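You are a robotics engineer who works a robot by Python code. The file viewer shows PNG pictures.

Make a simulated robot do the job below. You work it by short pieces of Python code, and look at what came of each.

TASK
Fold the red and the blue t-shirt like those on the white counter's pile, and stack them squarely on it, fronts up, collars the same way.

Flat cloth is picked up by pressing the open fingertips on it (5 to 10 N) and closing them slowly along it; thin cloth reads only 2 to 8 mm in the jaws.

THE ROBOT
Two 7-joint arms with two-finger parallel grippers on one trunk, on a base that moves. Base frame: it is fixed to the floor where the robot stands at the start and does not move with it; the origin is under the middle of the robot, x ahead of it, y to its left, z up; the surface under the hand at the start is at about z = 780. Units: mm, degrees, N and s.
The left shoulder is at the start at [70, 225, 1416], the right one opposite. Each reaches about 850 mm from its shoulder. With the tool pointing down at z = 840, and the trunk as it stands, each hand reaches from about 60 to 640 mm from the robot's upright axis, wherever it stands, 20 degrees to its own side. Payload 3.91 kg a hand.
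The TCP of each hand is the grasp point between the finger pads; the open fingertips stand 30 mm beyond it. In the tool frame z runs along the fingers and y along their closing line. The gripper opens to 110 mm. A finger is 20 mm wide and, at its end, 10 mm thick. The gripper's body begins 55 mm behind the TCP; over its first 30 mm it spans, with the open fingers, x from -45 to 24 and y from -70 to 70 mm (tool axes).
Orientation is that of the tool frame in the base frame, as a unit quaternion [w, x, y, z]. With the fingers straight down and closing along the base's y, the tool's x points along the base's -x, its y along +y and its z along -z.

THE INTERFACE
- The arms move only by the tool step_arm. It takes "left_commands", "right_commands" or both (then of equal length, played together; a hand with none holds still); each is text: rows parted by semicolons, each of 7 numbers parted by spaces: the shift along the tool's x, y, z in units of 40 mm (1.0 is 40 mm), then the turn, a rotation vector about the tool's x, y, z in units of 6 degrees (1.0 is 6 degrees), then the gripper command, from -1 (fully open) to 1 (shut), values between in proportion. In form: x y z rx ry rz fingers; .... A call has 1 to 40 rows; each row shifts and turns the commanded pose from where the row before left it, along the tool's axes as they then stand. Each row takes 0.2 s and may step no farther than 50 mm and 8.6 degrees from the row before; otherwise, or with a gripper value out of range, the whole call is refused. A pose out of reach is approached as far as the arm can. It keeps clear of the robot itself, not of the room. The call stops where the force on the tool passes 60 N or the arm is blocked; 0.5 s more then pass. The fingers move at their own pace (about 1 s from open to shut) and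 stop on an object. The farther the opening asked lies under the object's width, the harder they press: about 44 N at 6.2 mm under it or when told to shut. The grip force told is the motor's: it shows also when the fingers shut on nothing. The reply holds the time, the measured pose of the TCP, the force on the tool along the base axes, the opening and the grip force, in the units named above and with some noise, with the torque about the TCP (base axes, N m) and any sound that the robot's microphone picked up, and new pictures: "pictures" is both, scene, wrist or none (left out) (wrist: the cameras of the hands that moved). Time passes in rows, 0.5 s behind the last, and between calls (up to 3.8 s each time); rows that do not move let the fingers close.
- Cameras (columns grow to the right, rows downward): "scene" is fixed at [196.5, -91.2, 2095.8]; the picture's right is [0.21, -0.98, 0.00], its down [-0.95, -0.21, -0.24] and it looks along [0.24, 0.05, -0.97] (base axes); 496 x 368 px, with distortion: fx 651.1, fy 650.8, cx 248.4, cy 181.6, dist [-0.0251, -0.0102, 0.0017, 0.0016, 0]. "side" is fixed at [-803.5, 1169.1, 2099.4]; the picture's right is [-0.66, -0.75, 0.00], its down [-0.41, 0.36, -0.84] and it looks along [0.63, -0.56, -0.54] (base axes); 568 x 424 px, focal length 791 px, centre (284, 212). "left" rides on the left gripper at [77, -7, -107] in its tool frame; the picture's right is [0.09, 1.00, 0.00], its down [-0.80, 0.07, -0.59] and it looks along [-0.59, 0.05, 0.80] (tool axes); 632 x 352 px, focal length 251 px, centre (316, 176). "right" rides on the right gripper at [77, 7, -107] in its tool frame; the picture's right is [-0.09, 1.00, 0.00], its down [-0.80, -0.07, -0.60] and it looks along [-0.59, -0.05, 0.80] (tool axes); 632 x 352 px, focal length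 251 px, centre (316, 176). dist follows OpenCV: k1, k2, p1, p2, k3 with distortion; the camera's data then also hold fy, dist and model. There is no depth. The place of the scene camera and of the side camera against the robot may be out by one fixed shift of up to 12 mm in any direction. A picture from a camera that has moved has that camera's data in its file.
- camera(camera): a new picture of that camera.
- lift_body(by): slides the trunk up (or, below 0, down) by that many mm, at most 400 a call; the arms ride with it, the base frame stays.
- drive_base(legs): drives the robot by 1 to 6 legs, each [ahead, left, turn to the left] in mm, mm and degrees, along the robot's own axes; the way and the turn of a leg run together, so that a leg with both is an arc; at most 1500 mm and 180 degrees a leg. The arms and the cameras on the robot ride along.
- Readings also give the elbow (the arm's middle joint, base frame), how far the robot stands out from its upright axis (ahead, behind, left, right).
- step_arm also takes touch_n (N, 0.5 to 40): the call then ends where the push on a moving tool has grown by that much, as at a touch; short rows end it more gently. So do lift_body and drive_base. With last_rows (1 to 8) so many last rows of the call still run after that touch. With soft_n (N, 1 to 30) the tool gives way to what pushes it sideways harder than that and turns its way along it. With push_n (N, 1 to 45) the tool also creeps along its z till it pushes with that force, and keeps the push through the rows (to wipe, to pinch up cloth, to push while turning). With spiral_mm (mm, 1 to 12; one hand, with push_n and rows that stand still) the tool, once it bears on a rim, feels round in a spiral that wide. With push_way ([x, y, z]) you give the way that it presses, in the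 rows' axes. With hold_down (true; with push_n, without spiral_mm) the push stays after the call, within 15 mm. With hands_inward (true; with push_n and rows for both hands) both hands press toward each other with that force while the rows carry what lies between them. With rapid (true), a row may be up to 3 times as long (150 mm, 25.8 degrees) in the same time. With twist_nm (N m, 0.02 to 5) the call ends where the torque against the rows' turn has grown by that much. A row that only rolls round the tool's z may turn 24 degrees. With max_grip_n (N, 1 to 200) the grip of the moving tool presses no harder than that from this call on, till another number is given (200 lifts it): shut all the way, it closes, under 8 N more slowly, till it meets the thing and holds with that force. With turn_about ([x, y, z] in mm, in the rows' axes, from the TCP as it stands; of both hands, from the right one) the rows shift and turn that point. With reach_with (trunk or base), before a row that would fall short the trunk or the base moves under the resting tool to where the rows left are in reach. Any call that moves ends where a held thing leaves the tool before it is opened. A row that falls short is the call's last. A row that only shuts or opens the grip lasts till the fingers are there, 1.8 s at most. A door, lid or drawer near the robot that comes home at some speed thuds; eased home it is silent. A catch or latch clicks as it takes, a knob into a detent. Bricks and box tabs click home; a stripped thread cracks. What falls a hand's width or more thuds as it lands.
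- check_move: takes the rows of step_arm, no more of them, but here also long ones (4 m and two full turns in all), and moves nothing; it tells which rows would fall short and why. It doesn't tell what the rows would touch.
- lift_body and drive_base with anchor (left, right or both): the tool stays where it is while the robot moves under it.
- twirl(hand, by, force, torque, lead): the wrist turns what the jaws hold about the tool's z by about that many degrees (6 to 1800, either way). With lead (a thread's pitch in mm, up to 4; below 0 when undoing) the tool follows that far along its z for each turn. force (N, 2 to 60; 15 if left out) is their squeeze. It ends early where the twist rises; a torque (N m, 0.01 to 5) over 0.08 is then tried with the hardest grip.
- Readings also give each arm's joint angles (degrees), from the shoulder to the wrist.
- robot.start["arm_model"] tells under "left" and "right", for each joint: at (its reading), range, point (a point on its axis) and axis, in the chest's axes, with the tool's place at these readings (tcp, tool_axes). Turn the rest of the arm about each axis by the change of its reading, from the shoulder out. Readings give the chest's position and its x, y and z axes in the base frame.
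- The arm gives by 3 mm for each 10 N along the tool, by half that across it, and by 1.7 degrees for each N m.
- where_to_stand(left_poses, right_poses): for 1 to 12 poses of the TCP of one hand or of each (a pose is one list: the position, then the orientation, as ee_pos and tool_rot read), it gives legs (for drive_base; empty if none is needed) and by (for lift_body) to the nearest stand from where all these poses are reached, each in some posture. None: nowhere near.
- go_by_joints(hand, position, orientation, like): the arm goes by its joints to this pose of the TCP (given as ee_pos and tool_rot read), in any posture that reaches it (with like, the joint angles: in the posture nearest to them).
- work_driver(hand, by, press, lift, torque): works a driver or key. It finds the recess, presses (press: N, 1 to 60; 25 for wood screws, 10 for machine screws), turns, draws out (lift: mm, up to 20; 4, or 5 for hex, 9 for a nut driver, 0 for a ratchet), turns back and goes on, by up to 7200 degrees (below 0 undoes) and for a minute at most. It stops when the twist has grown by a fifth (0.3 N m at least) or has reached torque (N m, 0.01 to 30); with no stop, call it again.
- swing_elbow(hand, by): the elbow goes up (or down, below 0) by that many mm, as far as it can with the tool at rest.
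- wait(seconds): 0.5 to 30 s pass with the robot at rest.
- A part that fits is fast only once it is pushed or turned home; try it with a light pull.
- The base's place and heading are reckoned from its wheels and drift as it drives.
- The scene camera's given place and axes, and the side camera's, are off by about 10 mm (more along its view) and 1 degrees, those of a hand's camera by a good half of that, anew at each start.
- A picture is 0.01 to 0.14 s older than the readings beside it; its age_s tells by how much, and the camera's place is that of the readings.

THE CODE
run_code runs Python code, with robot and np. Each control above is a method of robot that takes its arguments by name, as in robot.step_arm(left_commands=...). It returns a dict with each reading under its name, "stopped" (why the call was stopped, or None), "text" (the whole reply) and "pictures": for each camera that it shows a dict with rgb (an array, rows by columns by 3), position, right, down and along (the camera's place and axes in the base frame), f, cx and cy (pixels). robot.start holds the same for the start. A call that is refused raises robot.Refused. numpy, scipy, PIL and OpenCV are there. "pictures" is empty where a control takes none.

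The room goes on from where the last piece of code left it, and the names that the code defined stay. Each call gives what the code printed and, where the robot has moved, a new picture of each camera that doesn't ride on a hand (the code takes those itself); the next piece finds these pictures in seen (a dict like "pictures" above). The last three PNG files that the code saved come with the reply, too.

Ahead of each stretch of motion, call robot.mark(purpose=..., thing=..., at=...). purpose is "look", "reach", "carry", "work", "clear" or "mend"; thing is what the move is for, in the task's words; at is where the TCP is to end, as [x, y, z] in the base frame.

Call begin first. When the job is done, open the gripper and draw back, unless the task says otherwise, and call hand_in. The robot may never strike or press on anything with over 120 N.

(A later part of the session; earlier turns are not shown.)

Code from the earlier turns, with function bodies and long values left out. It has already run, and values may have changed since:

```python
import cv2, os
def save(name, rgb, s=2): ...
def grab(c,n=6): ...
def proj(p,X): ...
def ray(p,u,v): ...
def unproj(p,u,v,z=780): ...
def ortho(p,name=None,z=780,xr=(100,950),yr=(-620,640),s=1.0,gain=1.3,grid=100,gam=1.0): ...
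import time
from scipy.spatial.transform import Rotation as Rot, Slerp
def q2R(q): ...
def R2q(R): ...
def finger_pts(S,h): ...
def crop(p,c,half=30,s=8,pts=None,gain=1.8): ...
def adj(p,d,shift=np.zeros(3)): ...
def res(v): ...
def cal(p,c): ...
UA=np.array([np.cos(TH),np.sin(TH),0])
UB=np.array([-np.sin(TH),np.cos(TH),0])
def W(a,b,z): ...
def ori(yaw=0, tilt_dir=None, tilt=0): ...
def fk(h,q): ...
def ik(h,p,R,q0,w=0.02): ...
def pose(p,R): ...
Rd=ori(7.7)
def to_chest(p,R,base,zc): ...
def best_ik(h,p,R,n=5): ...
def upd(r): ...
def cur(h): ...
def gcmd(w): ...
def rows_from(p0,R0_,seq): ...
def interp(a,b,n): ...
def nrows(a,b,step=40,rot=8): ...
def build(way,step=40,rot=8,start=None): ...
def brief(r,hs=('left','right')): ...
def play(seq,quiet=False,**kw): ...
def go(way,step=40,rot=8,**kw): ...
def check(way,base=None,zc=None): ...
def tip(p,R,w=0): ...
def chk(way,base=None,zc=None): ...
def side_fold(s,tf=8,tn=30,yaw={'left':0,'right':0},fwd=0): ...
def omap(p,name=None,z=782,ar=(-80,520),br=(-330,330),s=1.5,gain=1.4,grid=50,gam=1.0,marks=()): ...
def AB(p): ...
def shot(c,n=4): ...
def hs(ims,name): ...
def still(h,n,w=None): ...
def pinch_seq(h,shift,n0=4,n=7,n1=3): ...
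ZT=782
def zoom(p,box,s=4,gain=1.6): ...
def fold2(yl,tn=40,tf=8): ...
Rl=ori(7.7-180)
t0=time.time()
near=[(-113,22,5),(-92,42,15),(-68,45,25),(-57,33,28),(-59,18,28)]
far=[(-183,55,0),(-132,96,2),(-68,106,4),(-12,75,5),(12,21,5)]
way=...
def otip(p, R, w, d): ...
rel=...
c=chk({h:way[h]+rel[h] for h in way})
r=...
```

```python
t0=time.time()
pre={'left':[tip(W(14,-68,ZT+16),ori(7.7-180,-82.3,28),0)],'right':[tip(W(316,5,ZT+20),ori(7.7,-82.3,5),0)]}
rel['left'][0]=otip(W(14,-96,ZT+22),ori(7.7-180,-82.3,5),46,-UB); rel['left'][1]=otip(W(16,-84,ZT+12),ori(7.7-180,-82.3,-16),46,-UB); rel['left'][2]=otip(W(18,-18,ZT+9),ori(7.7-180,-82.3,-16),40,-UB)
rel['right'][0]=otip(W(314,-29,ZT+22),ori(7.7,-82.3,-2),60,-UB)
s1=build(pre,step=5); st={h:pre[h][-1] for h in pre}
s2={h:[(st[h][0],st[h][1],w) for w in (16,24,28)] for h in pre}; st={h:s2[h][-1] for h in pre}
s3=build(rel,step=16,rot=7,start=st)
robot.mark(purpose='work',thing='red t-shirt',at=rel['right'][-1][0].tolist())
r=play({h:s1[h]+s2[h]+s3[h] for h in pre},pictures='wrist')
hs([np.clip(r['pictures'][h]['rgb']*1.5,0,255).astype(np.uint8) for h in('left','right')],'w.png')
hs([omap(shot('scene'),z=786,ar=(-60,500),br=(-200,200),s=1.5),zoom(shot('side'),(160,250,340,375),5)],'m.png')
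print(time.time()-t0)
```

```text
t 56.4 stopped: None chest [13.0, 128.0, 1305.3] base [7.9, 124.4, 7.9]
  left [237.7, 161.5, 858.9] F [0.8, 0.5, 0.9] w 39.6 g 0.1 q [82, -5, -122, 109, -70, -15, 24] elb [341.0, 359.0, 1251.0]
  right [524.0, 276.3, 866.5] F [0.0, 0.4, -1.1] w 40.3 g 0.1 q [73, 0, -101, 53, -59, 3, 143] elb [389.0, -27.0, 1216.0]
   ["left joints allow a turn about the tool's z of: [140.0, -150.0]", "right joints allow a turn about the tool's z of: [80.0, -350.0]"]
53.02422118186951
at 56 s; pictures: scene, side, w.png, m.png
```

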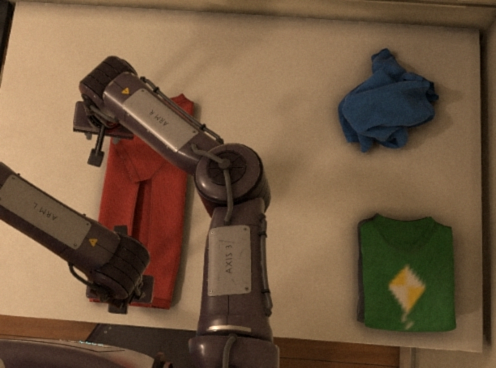

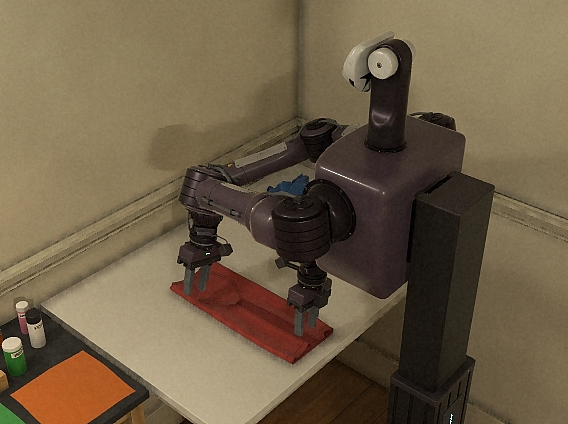

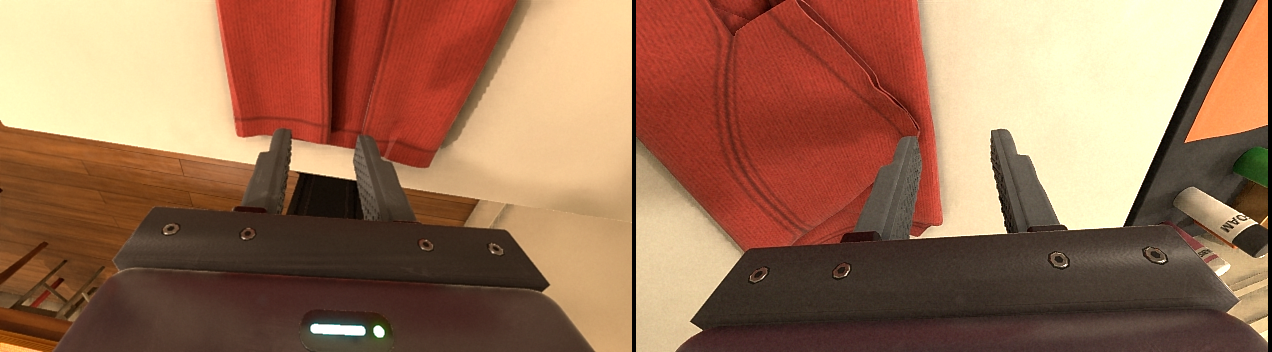

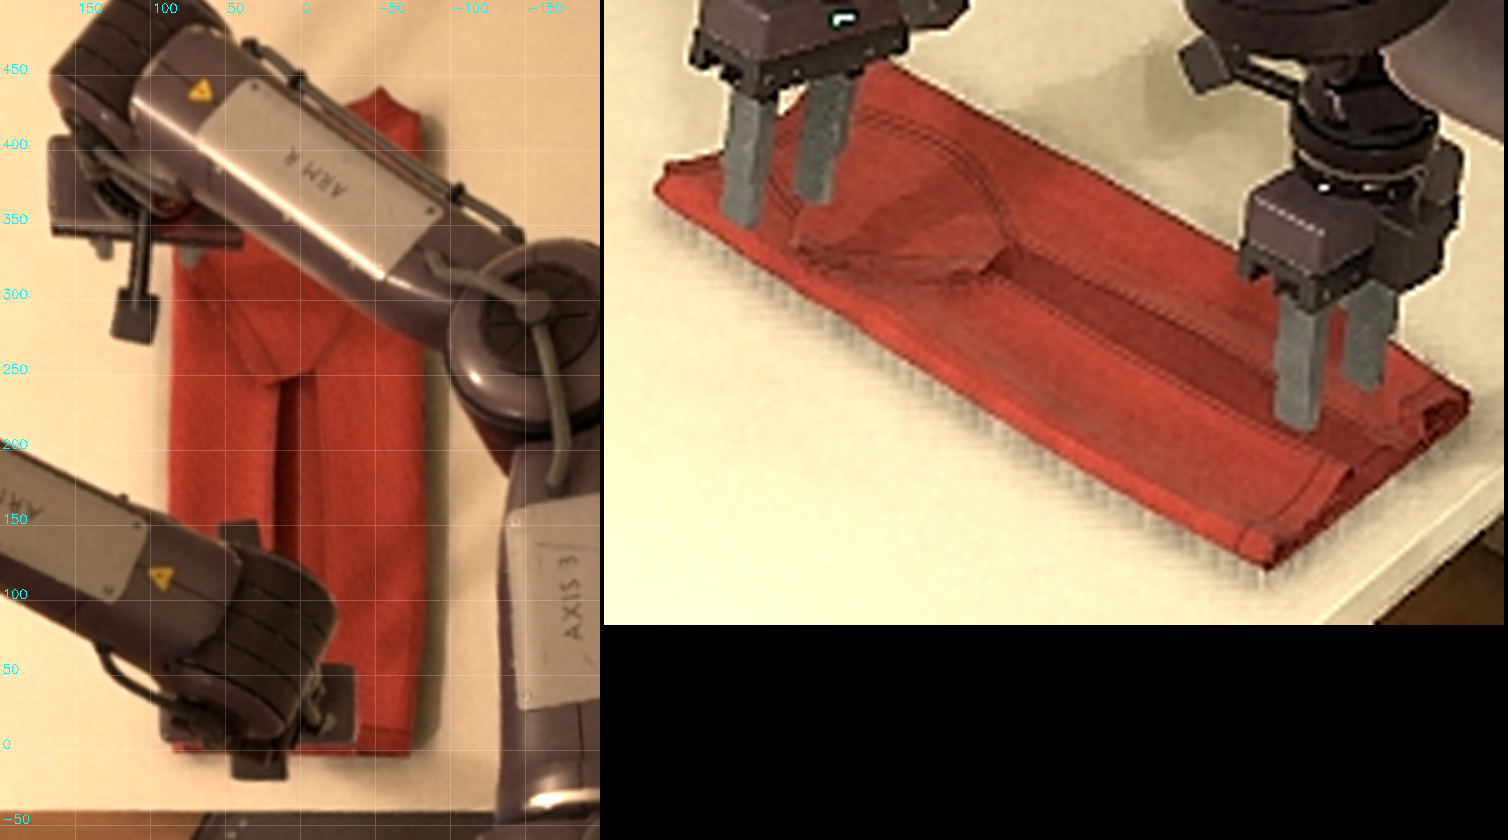

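```python
def Rsh(h,lean=8,back=0):
    s=1 if h=='left' else -1
    R=ori(7.7-90*s,7.7-90*s,lean)          # fingers point inward by lean
    return Rot.from_rotvec(-UB*np.radians(back))*R   # back>0: fingers point away from the robot
def half_fold(lean=8,tb=30,bs=66,am=398,ap=31,b0=1,hp=28):
    out={}
    for h,s in(('left',1),('right',-1)):
        b=b0+s*bs; c=(am+ap)/2; r_=(am-ap)/2
        w=[tip(W(am+17,b,ZT+40),Rsh(h,lean),34),tip(W(am+17,b,ZT),Rsh(h,lean),34),tip(W(am,b,ZT),Rsh(h,lean),0)]
        for t in np.arange(1,9)/8:
            ang=np.pi*t; w.append(tip(W(c+r_*np.cos(ang)*(1-0.06*np.sin(ang)),b,ZT+0.88*r_*np.sin(ang)+hp*t*t),Rsh(h,lean,tb*t),0))
        out[h]=w
    return out
app={'left':[tip(W(150,170,ZT+80),ori(7.7-140),34),tip(W(350,130,ZT+70),Rsh('left'),34)],'right':[tip(W(330,-60,ZT+80),ori(7.7+45),34),tip(W(400,-90,ZT+70),Rsh('right'),34)]}
for lean,tb in((0,0),(8,0),(14,0),(8,25),(14,25),(14,40)):
    hf=half_fold(lean,tb); print(lean,tb,chk({h:app[h]+hf[h] for h in hf}))
```

```text
0 0 left hand would fall short: row 3, 4, 5 (row 3: the arm would meet the other arm; short by 17.0 mm and 1.0 degrees | right hand would fall short: row 4 (row 4: joint 3 at its end (1 is at the shoulder); short by 37.0 mm and 0.0 degrees; the last pose is in reach with
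8 0 left hand would fall short: row 4 (row 4: joint 3 at its end (1 is at the shoulder); short by 8.0 mm and 0.0 degrees
14 0 every row is in reach
8 25 left hand would fall short: row 4 (row 4: joint 3 at its end (1 is at the shoulder); short by 8.0 mm and 0.0 degrees
14 25 every row is in reach
14 40 every row is in reach
at 56 s; pictures: scene, side
```

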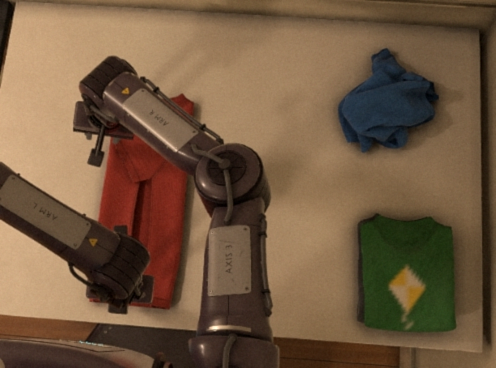

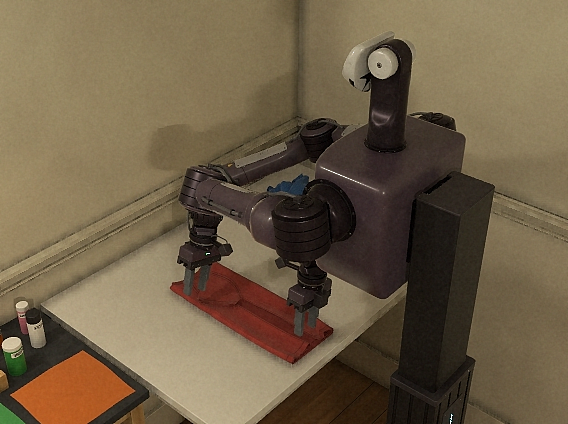

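```python
t0=time.time()
ok=None
for lean,bs in((10,65),(11,65),(12,65),(14,65)):
    hf=half_fold(lean,40,bs); app={'left':[tip(W(150,170,ZT+80),ori(7.7-140),34),tip(W(350,130,ZT+70),Rsh('left',lean),34)],'right':[tip(W(330,-60,ZT+80),ori(7.7+45),34),tip(W(400,-90,ZT+70),Rsh('right',lean),34)]}
    c=chk({h:app[h]+hf[h] for h in hf}); print(lean,bs,c)
    if c.startswith('every'): ok=lean; break
if ok:
    LEAN=ok
    robot.mark(purpose='reach',thing='red t-shirt',at=hf['left'][1][0].tolist())
    r=go({h:app[h]+hf[h][:1] for h in hf})
    mk=[(a,b) for a in(398,432) for b in(66,-64)]
    hs([omap(shot(h),z=788,ar=(280,500),br=(-130,130),s=2.6,marks=mk) for h in('left','right')],'m.png')
    omap(shot('scene',6),'s.png',z=786,ar=(-60,500),br=(-200,200),s=1.5)
print(time.time()-t0)
```

```text
10 65 every row is in reach
t 60.8 stopped: None chest [14.6, 127.8, 1305.7] base [7.9, 124.4, 7.8]
  left [624.1, 279.3, 850.5] F [0.5, 1.2, 2.0] w 33.5 g 0.1 q [76, -6, -127, 21, -54, 34, 43] elb [334.0, 351.0, 1222.0]
  right [638.7, 142.3, 852.6] F [0.5, -0.1, 0.2] w 34.6 g 0.0 q [79, -1, -126, 32, -51, 30, 48] elb [394.0, -25.0, 1238.0]
   ["left joints allow a turn about the tool's z of: [240.0, -130.0]", "right joints allow a turn about the tool's z of: [140.0, -240.0]"]
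7.886734485626221
at 61 s; pictures: scene, side, m.png, s.png
```

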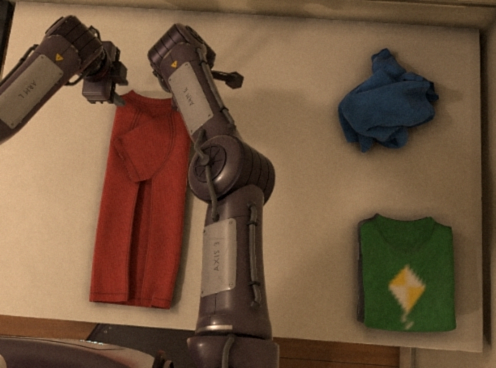

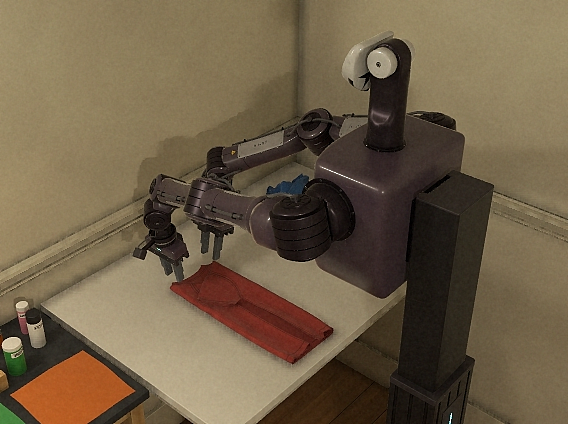

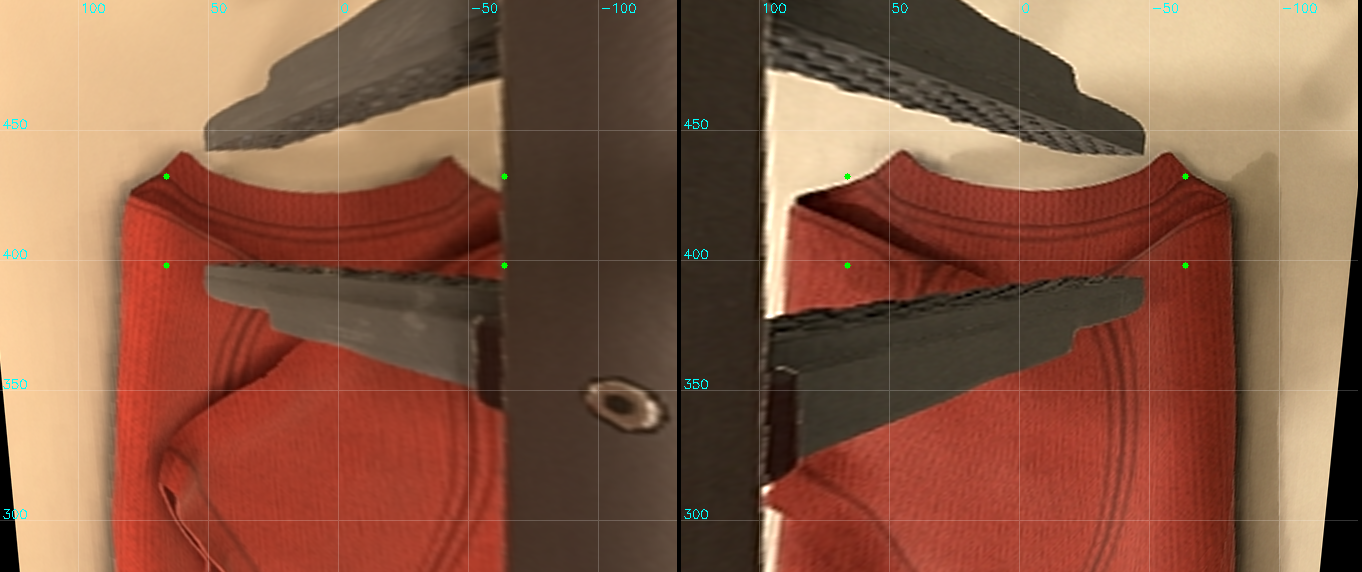

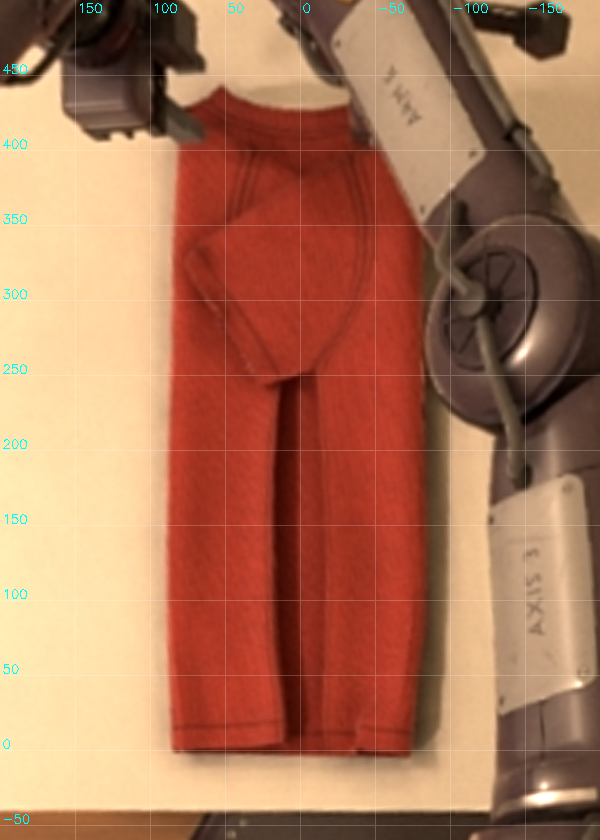

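```python
t0=time.time()
robot.mark(purpose='reach',thing='red t-shirt',at=W(393,66,814).tolist())
way={h:[tip(W(409,b,787),Rsh(h,LEAN,-3),36)] for h,b in(('left',66),('right',-64))}
print(chk(way))
r=go(way,step=20,quiet=True)
r=play({h:pinch_seq(h,-17*UA,n0=4,n=6) for h in way},push_n=8,pictures='wrist')
hs([cv2.resize(np.clip(r['pictures'][h]['rgb'][0:260,150:480]*1.5,0,255).astype(np.uint8),None,fx=2,fy=2) for h in('left','right')],'w.png')
omap(shot('scene',6),'m.png',z=786,ar=(-60,500),br=(-200,200),s=1.5)
def tips(h): p,R=cur(h); return AB(p+R.apply([0,0,30])).round(1)
print(tips('left'),tips('right'),time.time()-t0)
```

```text
every row is in reach
t 63.8 stopped: None chest [14.3, 127.9, 1305.0] base [7.9, 124.4, 7.9]
  left [612.9, 281.5, 814.8] F [1.0, 0.6, 3.5] w 35.6 g 0.0 q [71, -10, -145, 15, -42, 47, 55] elb [324.0, 333.0, 1194.0]
  right [632.1, 141.5, 814.9] F [0.9, 0.5, 2.2] w 34.6 g 0.1 q [72, -9, -144, 17, -41, 46, 56] elb [372.0, 10.0, 1198.0]
   ['right hand out of reach, approached as far as the arm can: row 1 (row 1: joint 3 at its end (1 is at the shoulder); short by 0.0 mm and 0.0 degrees)', "left joints allow a turn about the tool's z of: [10.0, -110.0]", "right joints allow a turn about the tool's z of: [40.0, 0.0]"]
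[406.3  68.2 785.3] [406.5 -63.  785.4] 12.70032548904419
at 64 s; pictures: scene, side, w.png, m.png
```

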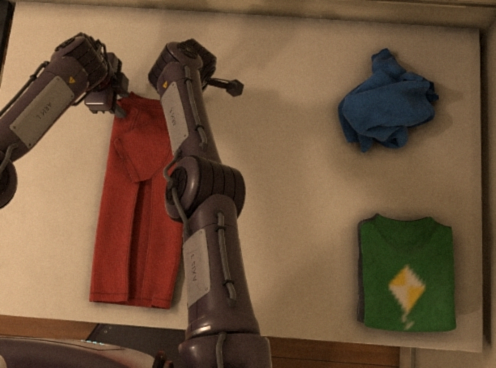

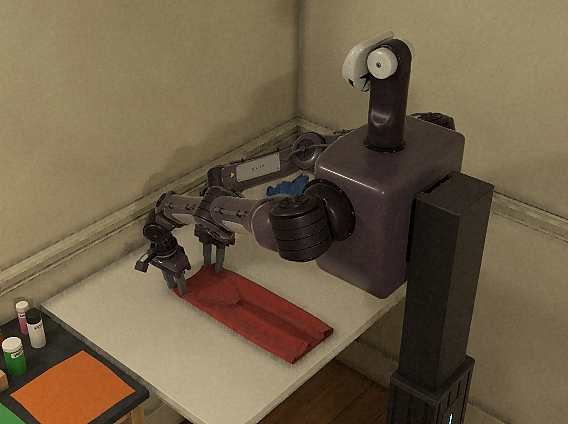

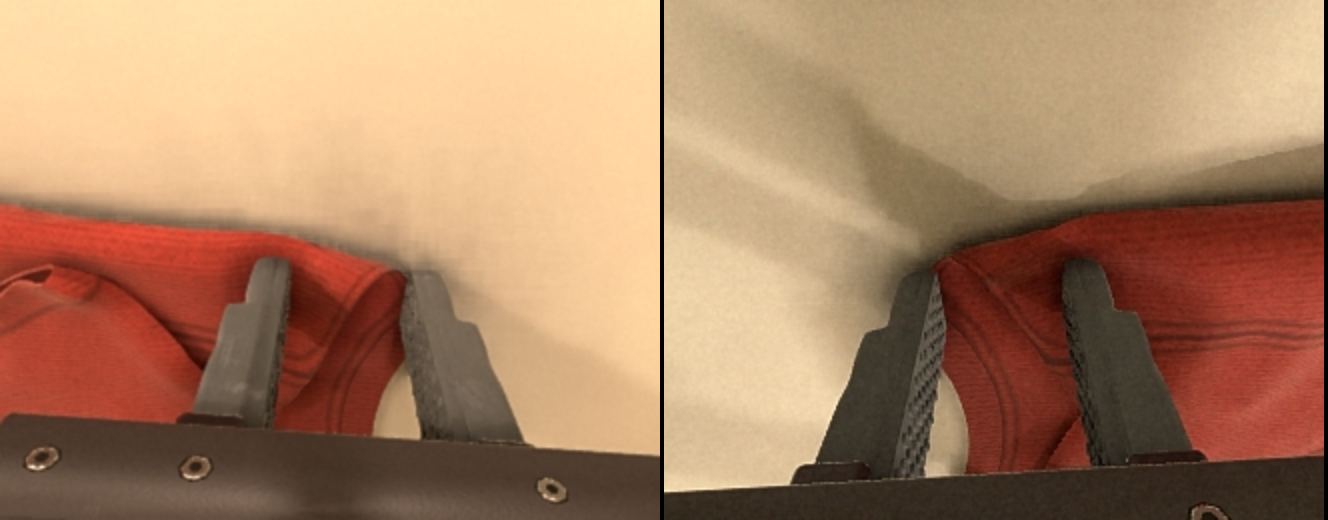

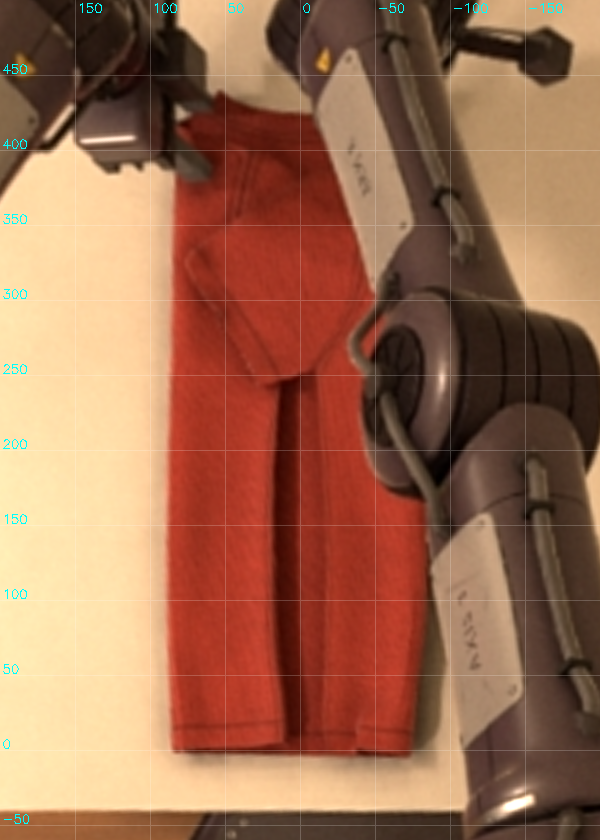

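```python
t0=time.time()
hf=half_fold(LEAN,40,65,am=390,ap=36)
c=chk({h:hf[h][2:] for h in hf},None,1275); print(c)
robot.mark(purpose='reach',thing='red t-shirt',at=W(390,66,814).tolist())
r=upd(robot.lift_body(by=-30,anchor='both')); brief(r); print(tips('left'),tips('right'))
r=play({h:pinch_seq(h,-17*UA,n0=3,n=6) for h in way},push_n=8,pictures='wrist')
hs([cv2.resize(np.clip(r['pictures'][h]['rgb'][0:260,150:480]*1.5,0,255).astype(np.uint8),None,fx=2,fy=2) for h in('left','right')],'w.png')
omap(shot('scene',6),'m.png',z=786,ar=(-60,500),br=(-200,200),s=1.5)
print(tips('left'),tips('right'),time.time()-t0)
```

```text
left hand would fall short: row 8, 9 (row 8: the arm would meet the robot's body; short by 50.0 mm and 3.0 degrees | right hand would fall short: row 8, 9 (row 8: the arm would meet the robot's body; short by 50.0 mm and 3.0 degrees
t 65.2 stopped: None chest [14.3, 128.0, 1277.3] base [7.9, 124.4, 7.9]
  left [613.6, 281.5, 815.5] F [0.1, 0.7, 1.7] w 35.6 g 0.0 q [77, -6, -135, 25, -49, 39, 50] elb [335.0, 355.0, 1197.0]
  right [633.2, 141.0, 815.1] F [0.4, 1.8, 0.0] w 34.6 g 0.0 q [76, -6, -133, 24, -51, 39, 48] elb [384.0, -2.0, 1195.0]
[407.1  68.1 786. ] [407.5 -63.6 785.6]
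t 72.7 stopped: None chest [12.7, 127.8, 1277.4] base [7.9, 124.4, 7.9]
  left [596.4, 278.3, 814.1] F [2.6, 0.8, 6.7] w 7.2 g 5.7 q [79, 0, -128, 36, -51, 31, 49] elb [337.0, 382.0, 1209.0]
  right [616.5, 139.9, 814.6] F [1.8, 0.8, 8.8] w 2.5 g 13.0 q [78, 0, -126, 34, -53, 30, 47] elb [394.0, -28.0, 1205.0]
   ["left joints allow a turn about the tool's z of: [240.0, -150.0]", "right joints allow a turn about the tool's z of: [150.0, -240.0]"]
[389.6  67.1 784.6] [390.8 -62.4 785.1] 38.90029764175415
at 73 s; pictures: scene, side, w.png, m.png
```

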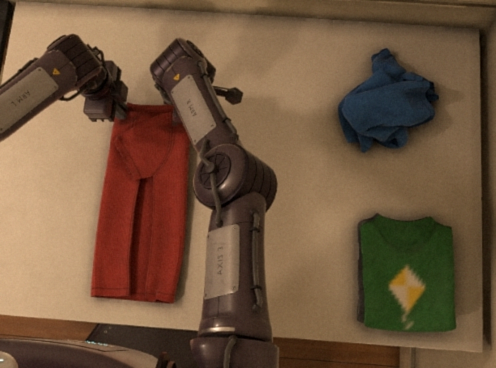

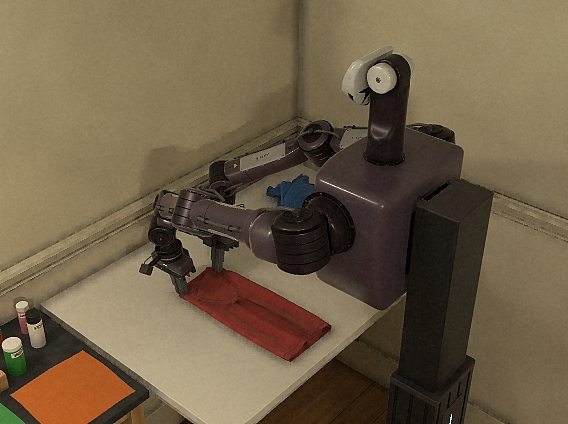

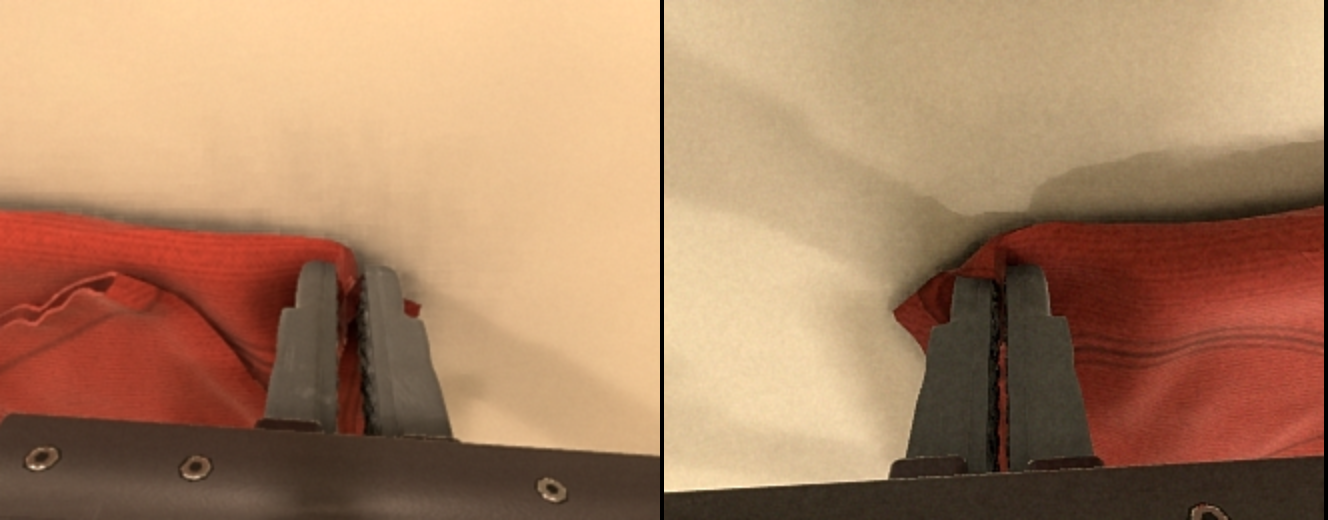

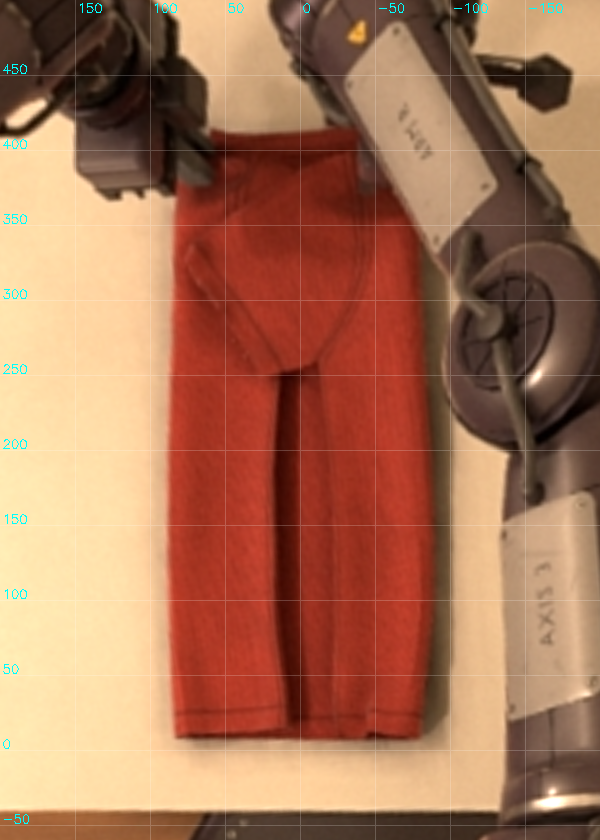

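```python
t0=time.time()
def arc(ts,tb,c=222,r_=176,hp=28):
    out={}
    for h,b in(('left',66),('right',-63)):
        out[h]=[tip(W(c+r_*np.cos(np.pi*t)*(1-0.06*np.sin(np.pi*t)),b,ZT+0.88*r_*np.sin(np.pi*t)+hp*t*t),Rsh(h,LEAN,tb*t),0) for t in ts]
    return out
for zc in (1317,1337):
  for tb in (40,30): print(zc,tb,chk(arc(np.arange(1,9)/8,tb),None,zc))
robot.mark(purpose='work',thing='red t-shirt',at=W(30,66,835).tolist())
r=upd(robot.lift_body(by=45)); brief(r)
hs([zoom(shot(h),(150,0,480,260),2) for h in('left','right')],'w.png')
hs([zoom(shot('side'),(160,240,340,375),6)],'s.png')
print(tips('left'),tips('right'),time.time()-t0)
```

```text
1317 40 every row is in reach
1317 30 right hand would fall short: row 8 (row 8: joint 3 at its end (1 is at the shoulder); short by 5.0 mm and 0.0 degrees
1337 40 left hand would fall short: row 8 (row 8: joint 3 at its end (1 is at the shoulder); short by 11.0 mm and 1.0 degrees | right hand would fall short: row 8 (row 8: joint 3 at its end (1 is at the shoulder); short by 14.0 mm and 1.0 degrees
1337 30 every row is in reach
t 74.3 stopped: None chest [14.7, 128.0, 1319.9] base [7.9, 124.4, 7.9]
  left [596.1, 278.9, 855.9] F [-0.3, 0.9, -0.5] w 4.3 g 44.7 q [79, 0, -128, 36, -51, 30, 49] elb [337.0, 384.0, 1252.0]
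  right [615.5, 139.2, 855.7] F [0.4, 0.6, -0.5] w 2.2 g 13.0 q [78, 0, -125, 35, -53, 29, 47] elb [394.0, -31.0, 1248.0]
[389.3  67.7 826.4] [389.6 -62.9 826.2] 18.02931308746338
at 75 s; pictures: scene, side, w.png, s.png
```

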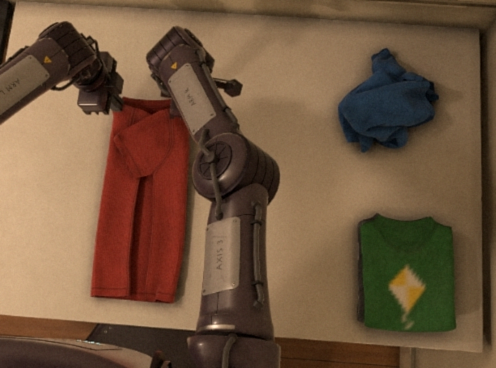

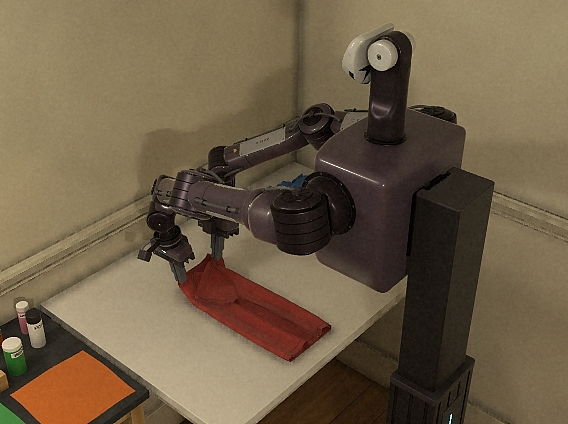

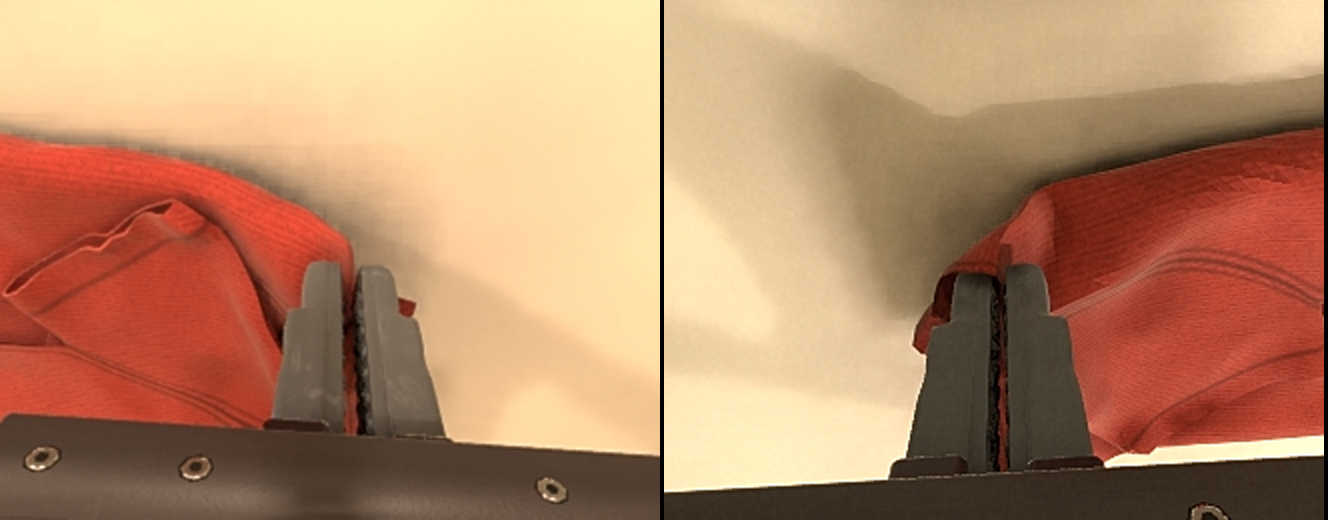

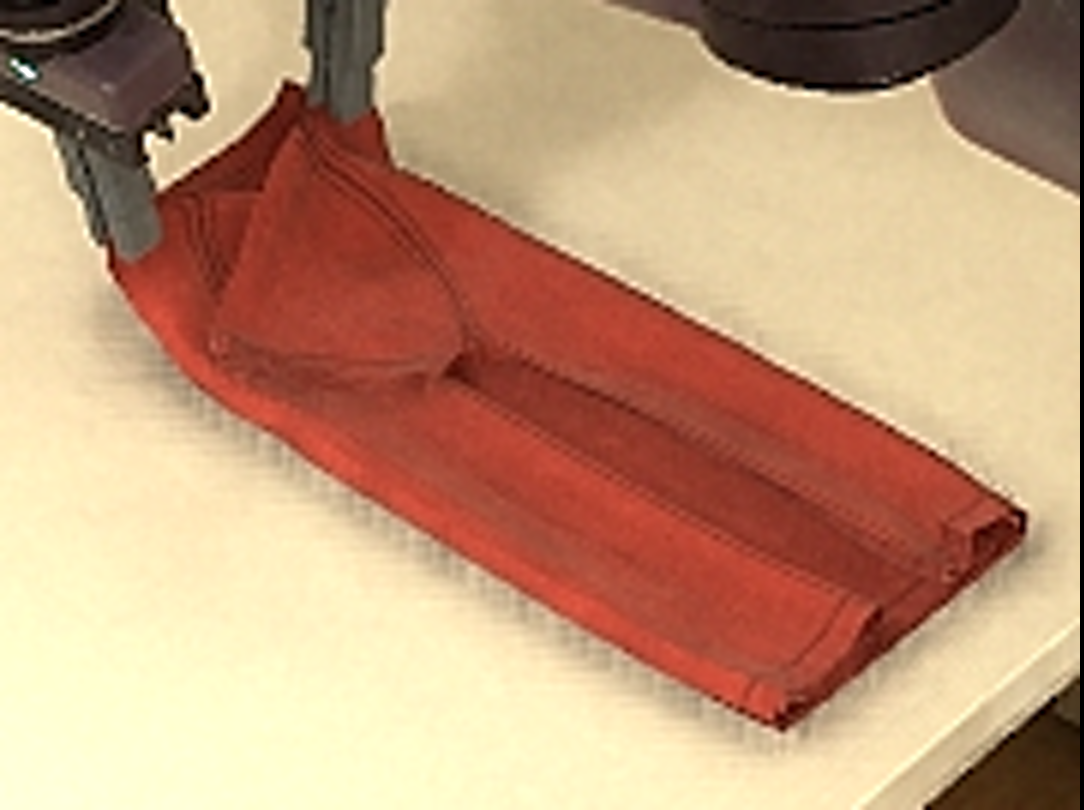

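```python
t0=time.time()
for tb in (38,35,32,28,20):
    way=arc(np.arange(2,13)/12,tb); c=chk(way); print(tb,c)
    if c.startswith('every'): break
if c.startswith('every'):
    TB=tb
    robot.mark(purpose='work',thing='red t-shirt',at=way['left'][-1][0].tolist())
    r=go(way,step=30,rot=6)
    hs([zoom(shot(h),(0,0,632,260),1.2) for h in('left','right')],'w.png')
    hs([omap(shot('scene'),z=795,ar=(-60,350),br=(-200,200),s=1.5),zoom(shot('side'),(190,250,360,375),5)],'s.png')
print(tips('left'),tips('right'),time.time()-t0)
```

```text
38 every row is in reach
t 81.7 stopped: None chest [11.3, 127.5, 1320.2] base [7.9, 124.4, 7.9]
  left [235.6, 227.0, 832.2] F [-1.3, 0.6, 0.1] w 4.3 g 43.9 q [70, 3, -146, 118, -51, -82, 110] elb [318.0, 400.0, 1200.0]
  right [255.5, 89.8, 831.8] F [-1.6, -0.7, 0.7] w 2.2 g 13.4 q [70, 3, -147, 118, -49, -82, 110] elb [382.0, -52.0, 1202.0]
   ["left joints allow a turn about the tool's z of: [310.0, -70.0]", "right joints allow a turn about the tool's z of: [70.0, -310.0]"]
[ 44.8  64.6 808.9] [ 46.1 -63.7 808.5] 40.68663430213928
at 82 s; pictures: scene, side, w.png, s.png
```

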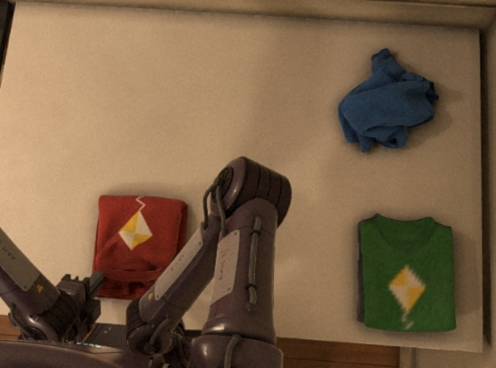

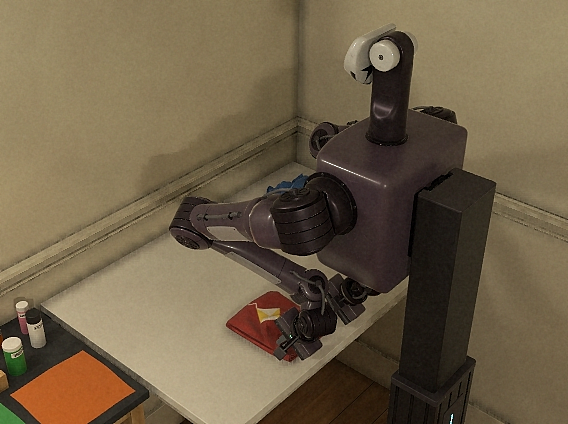

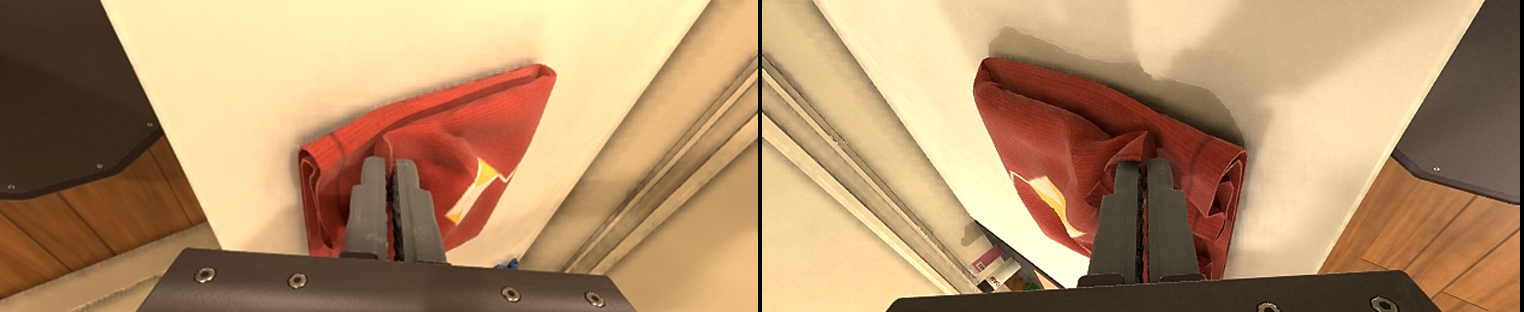

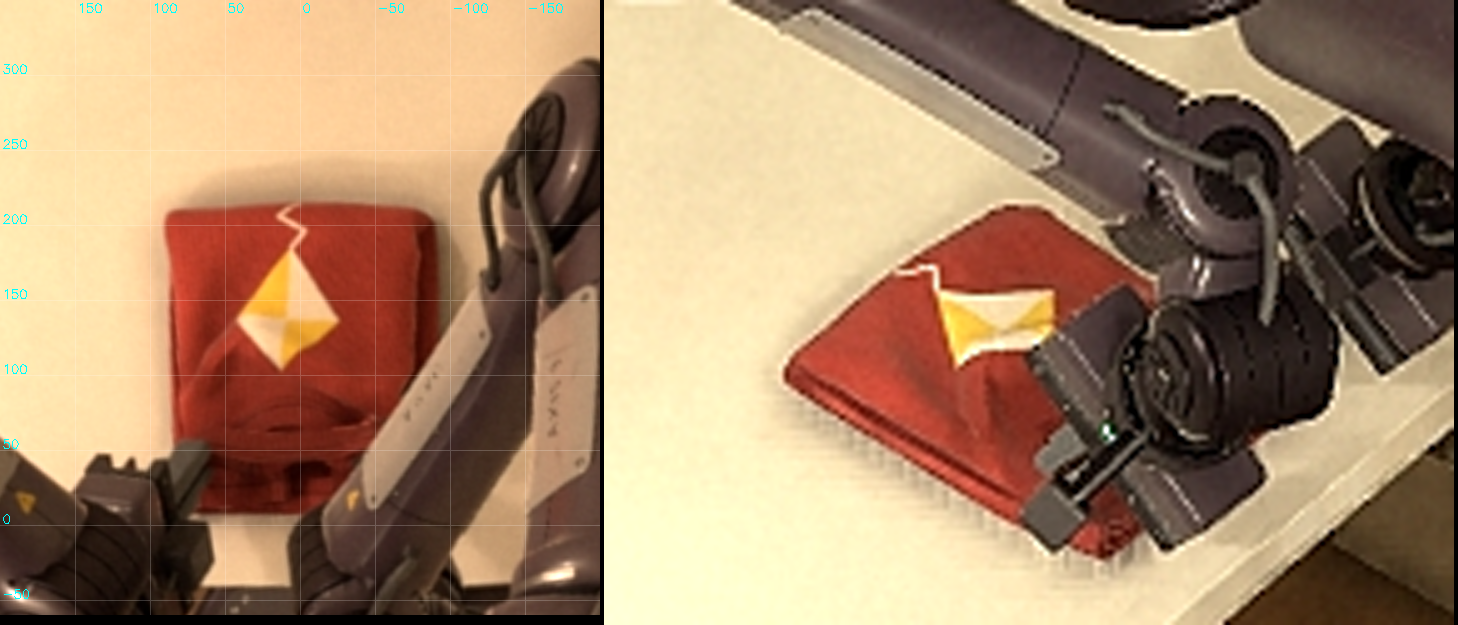

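```python
hs([zoom(shot('left'),(230,30,480,230),3),zoom(shot('right'),(160,30,420,230),3)],'w.png')
omap(shot('scene',10),'s.png',z=800,ar=(-30,250),br=(-150,150),s=3,gain=1.9)
```

```text
at 82 s; pictures: w.png, s.png
```

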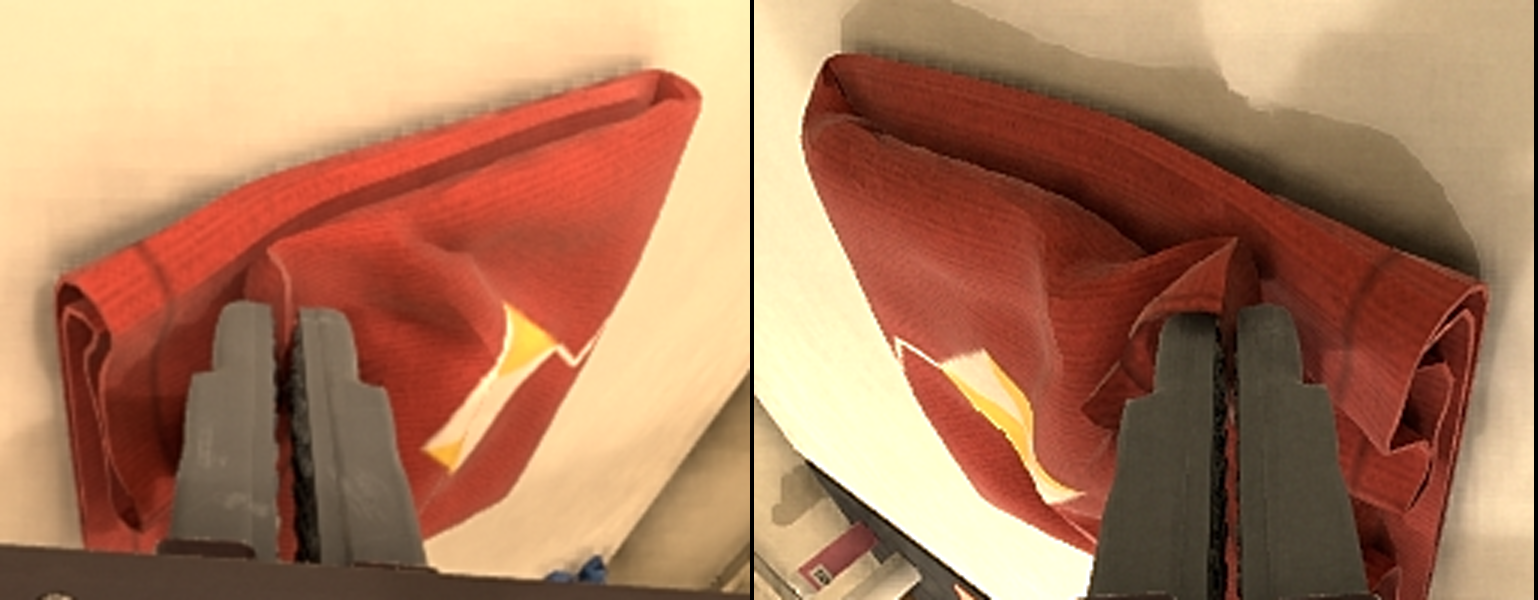

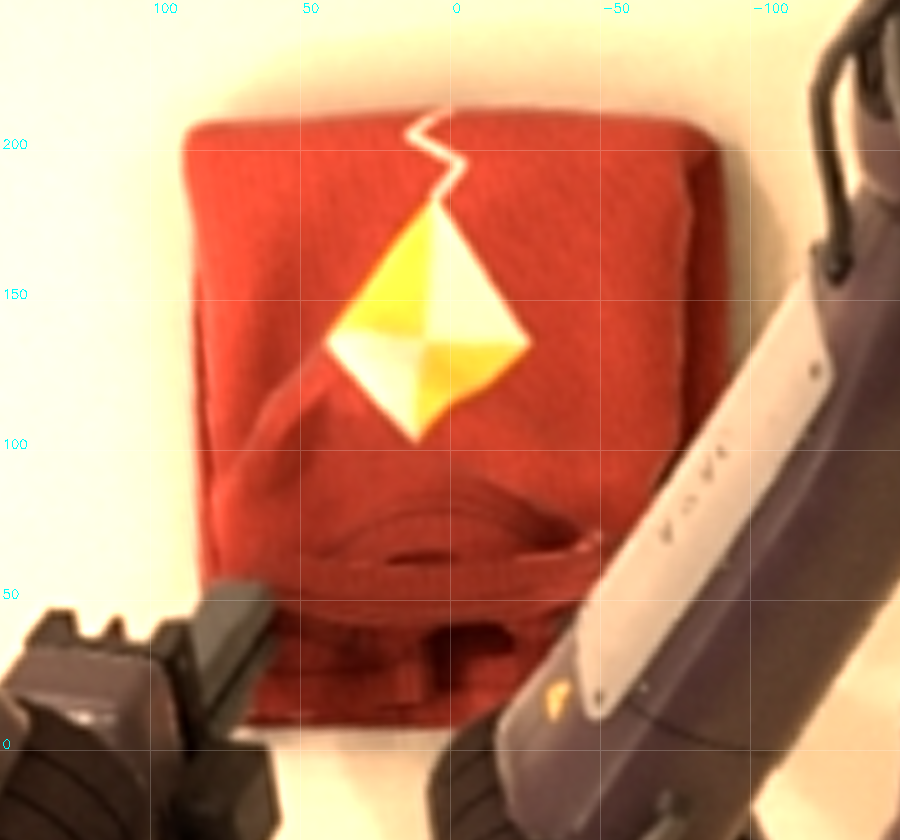

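```python
def tri(*obs):
    A=np.zeros((3,3)); b=np.zeros(3); L=[]
    for p,u,v_ in obs:
        d=ray(p,u,v_); M=np.eye(3)-np.outer(d,d); A+=M; b+=M@p['position']; L.append((M,p['position']))
    X=np.linalg.solve(A,b); return AB(X).round(1),[round(float(np.linalg.norm(M@(X-o))),1) for M,o in L]
pl,pr,pc,ps=shot('left'),shot('right'),shot('scene',8),shot('side',8)
def sc(a,b,z=800): return (pc,*proj(pc,W(a,b,z)))
zl=lambda u,v_:(pl,230+(u+.5)/3-.5,30+(v_+.5)/3-.5); zr=lambda u,v_:(pr,160+(u+.5)/3-.5,30+(v_+.5)/3-.5); zs=lambda u,v_:(ps,190+(u-604+.5)/5-.5,250+(v_+.5)/5-.5)
print('tail',tri(sc(184,5),zl(558,345),zr(945,362) if 0 else zr(945-754,362),zs(940,292)))
print('left corner',tri(sc(136,41),zl(507,303),zs(958,367)))
print('right corner',tri(sc(135,-27),zr(987-754,351),zs(1055,291)))
print('top',tri(sc(103,12),zl(425,450),zr(1083-754,494)))
print('collar tip R',tri(sc(71,-50),zr(1082-754,410)))
```

```text
tail (array([182.3,   3.3, 803.4]), [1.5, 0.7, 1.0, 1.2])
left corner (array([135.2,  40. , 804.5]), [0.3, 0.3, 0.4])
right corner (array([132.8, -29.3, 811.4]), [0.7, 0.3, 0.9])
top (array([100.8,   7.8, 816.6]), [1.0, 0.9, 0.7])
collar tip R (array([ 68.4, -54.8, 830.3]), [0.4, 0.4])
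at 82 s; pictures: none, as the robot has not moved
```

```python
t0=time.time()
def hb(h): return 67 if h=='left' else -68
pre={h:[tip(W(42,hb(h),ZT+22),Rsh(h,LEAN,TB),0)] for h in('left','right')}
s1=build(pre,step=5); st={h:pre[h][-1] for h in pre}
s2={h:[(st[h][0],st[h][1],w) for w in (16,20)] for h in pre}; st={h:s2[h][-1] for h in pre}
up={h:[tip(W(26,hb(h),ZT+48),Rsh(h,LEAN,30),22),otip(W(75,hb(h)*0.92,ZT+62),Rsh(h,LEAN+3,-4),30,UA)] for h in pre}
c=chk({h:pre[h]+up[h] for h in pre}); print(c)
if c.startswith('every'):
    s3=build(up,step=16,rot=7,start=st)
    robot.mark(purpose='work',thing='red t-shirt',at=up['left'][-1][0].tolist())
    r=play({h:s1[h]+s2[h]+s3[h] for h in pre})
    pl,pr,pc,ps=shot('left'),shot('right'),shot('scene',8),shot('side',8)
    hs([zoom(pl,(130,0,530,230),1.8),zoom(pr,(100,0,500,230),1.8)],'w.png')
    hs([omap(pc,z=800,ar=(-30,250),br=(-150,150),s=2,gain=1.8),zoom(ps,(200,270,350,375),5.3)],'s.png')
print(time.time()-t0)
```

```text
every row is in reach
t 89.6 stopped: None chest [12.0, 127.5, 1320.9] base [7.9, 124.4, 7.9]
  left [267.3, 229.7, 874.4] F [0.8, 0.8, 2.3] w 31.3 g 0.1 q [90, 27, -134, 121, -37, -16, 83] elb [299.0, 520.0, 1305.0]
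  right [285.0, 92.9, 875.3] F [-0.2, 1.1, -1.0] w 30.2 g 0.1 q [87, 31, -131, 122, -40, -18, 80] elb [388.0, -191.0, 1292.0]
   ["left joints allow a turn about the tool's z of: [260.0, -100.0]", "right joints allow a turn about the tool's z of: [100.0, -260.0]"]
41.898980140686035
at 90 s; pictures: scene, side, w.png, s.png
```

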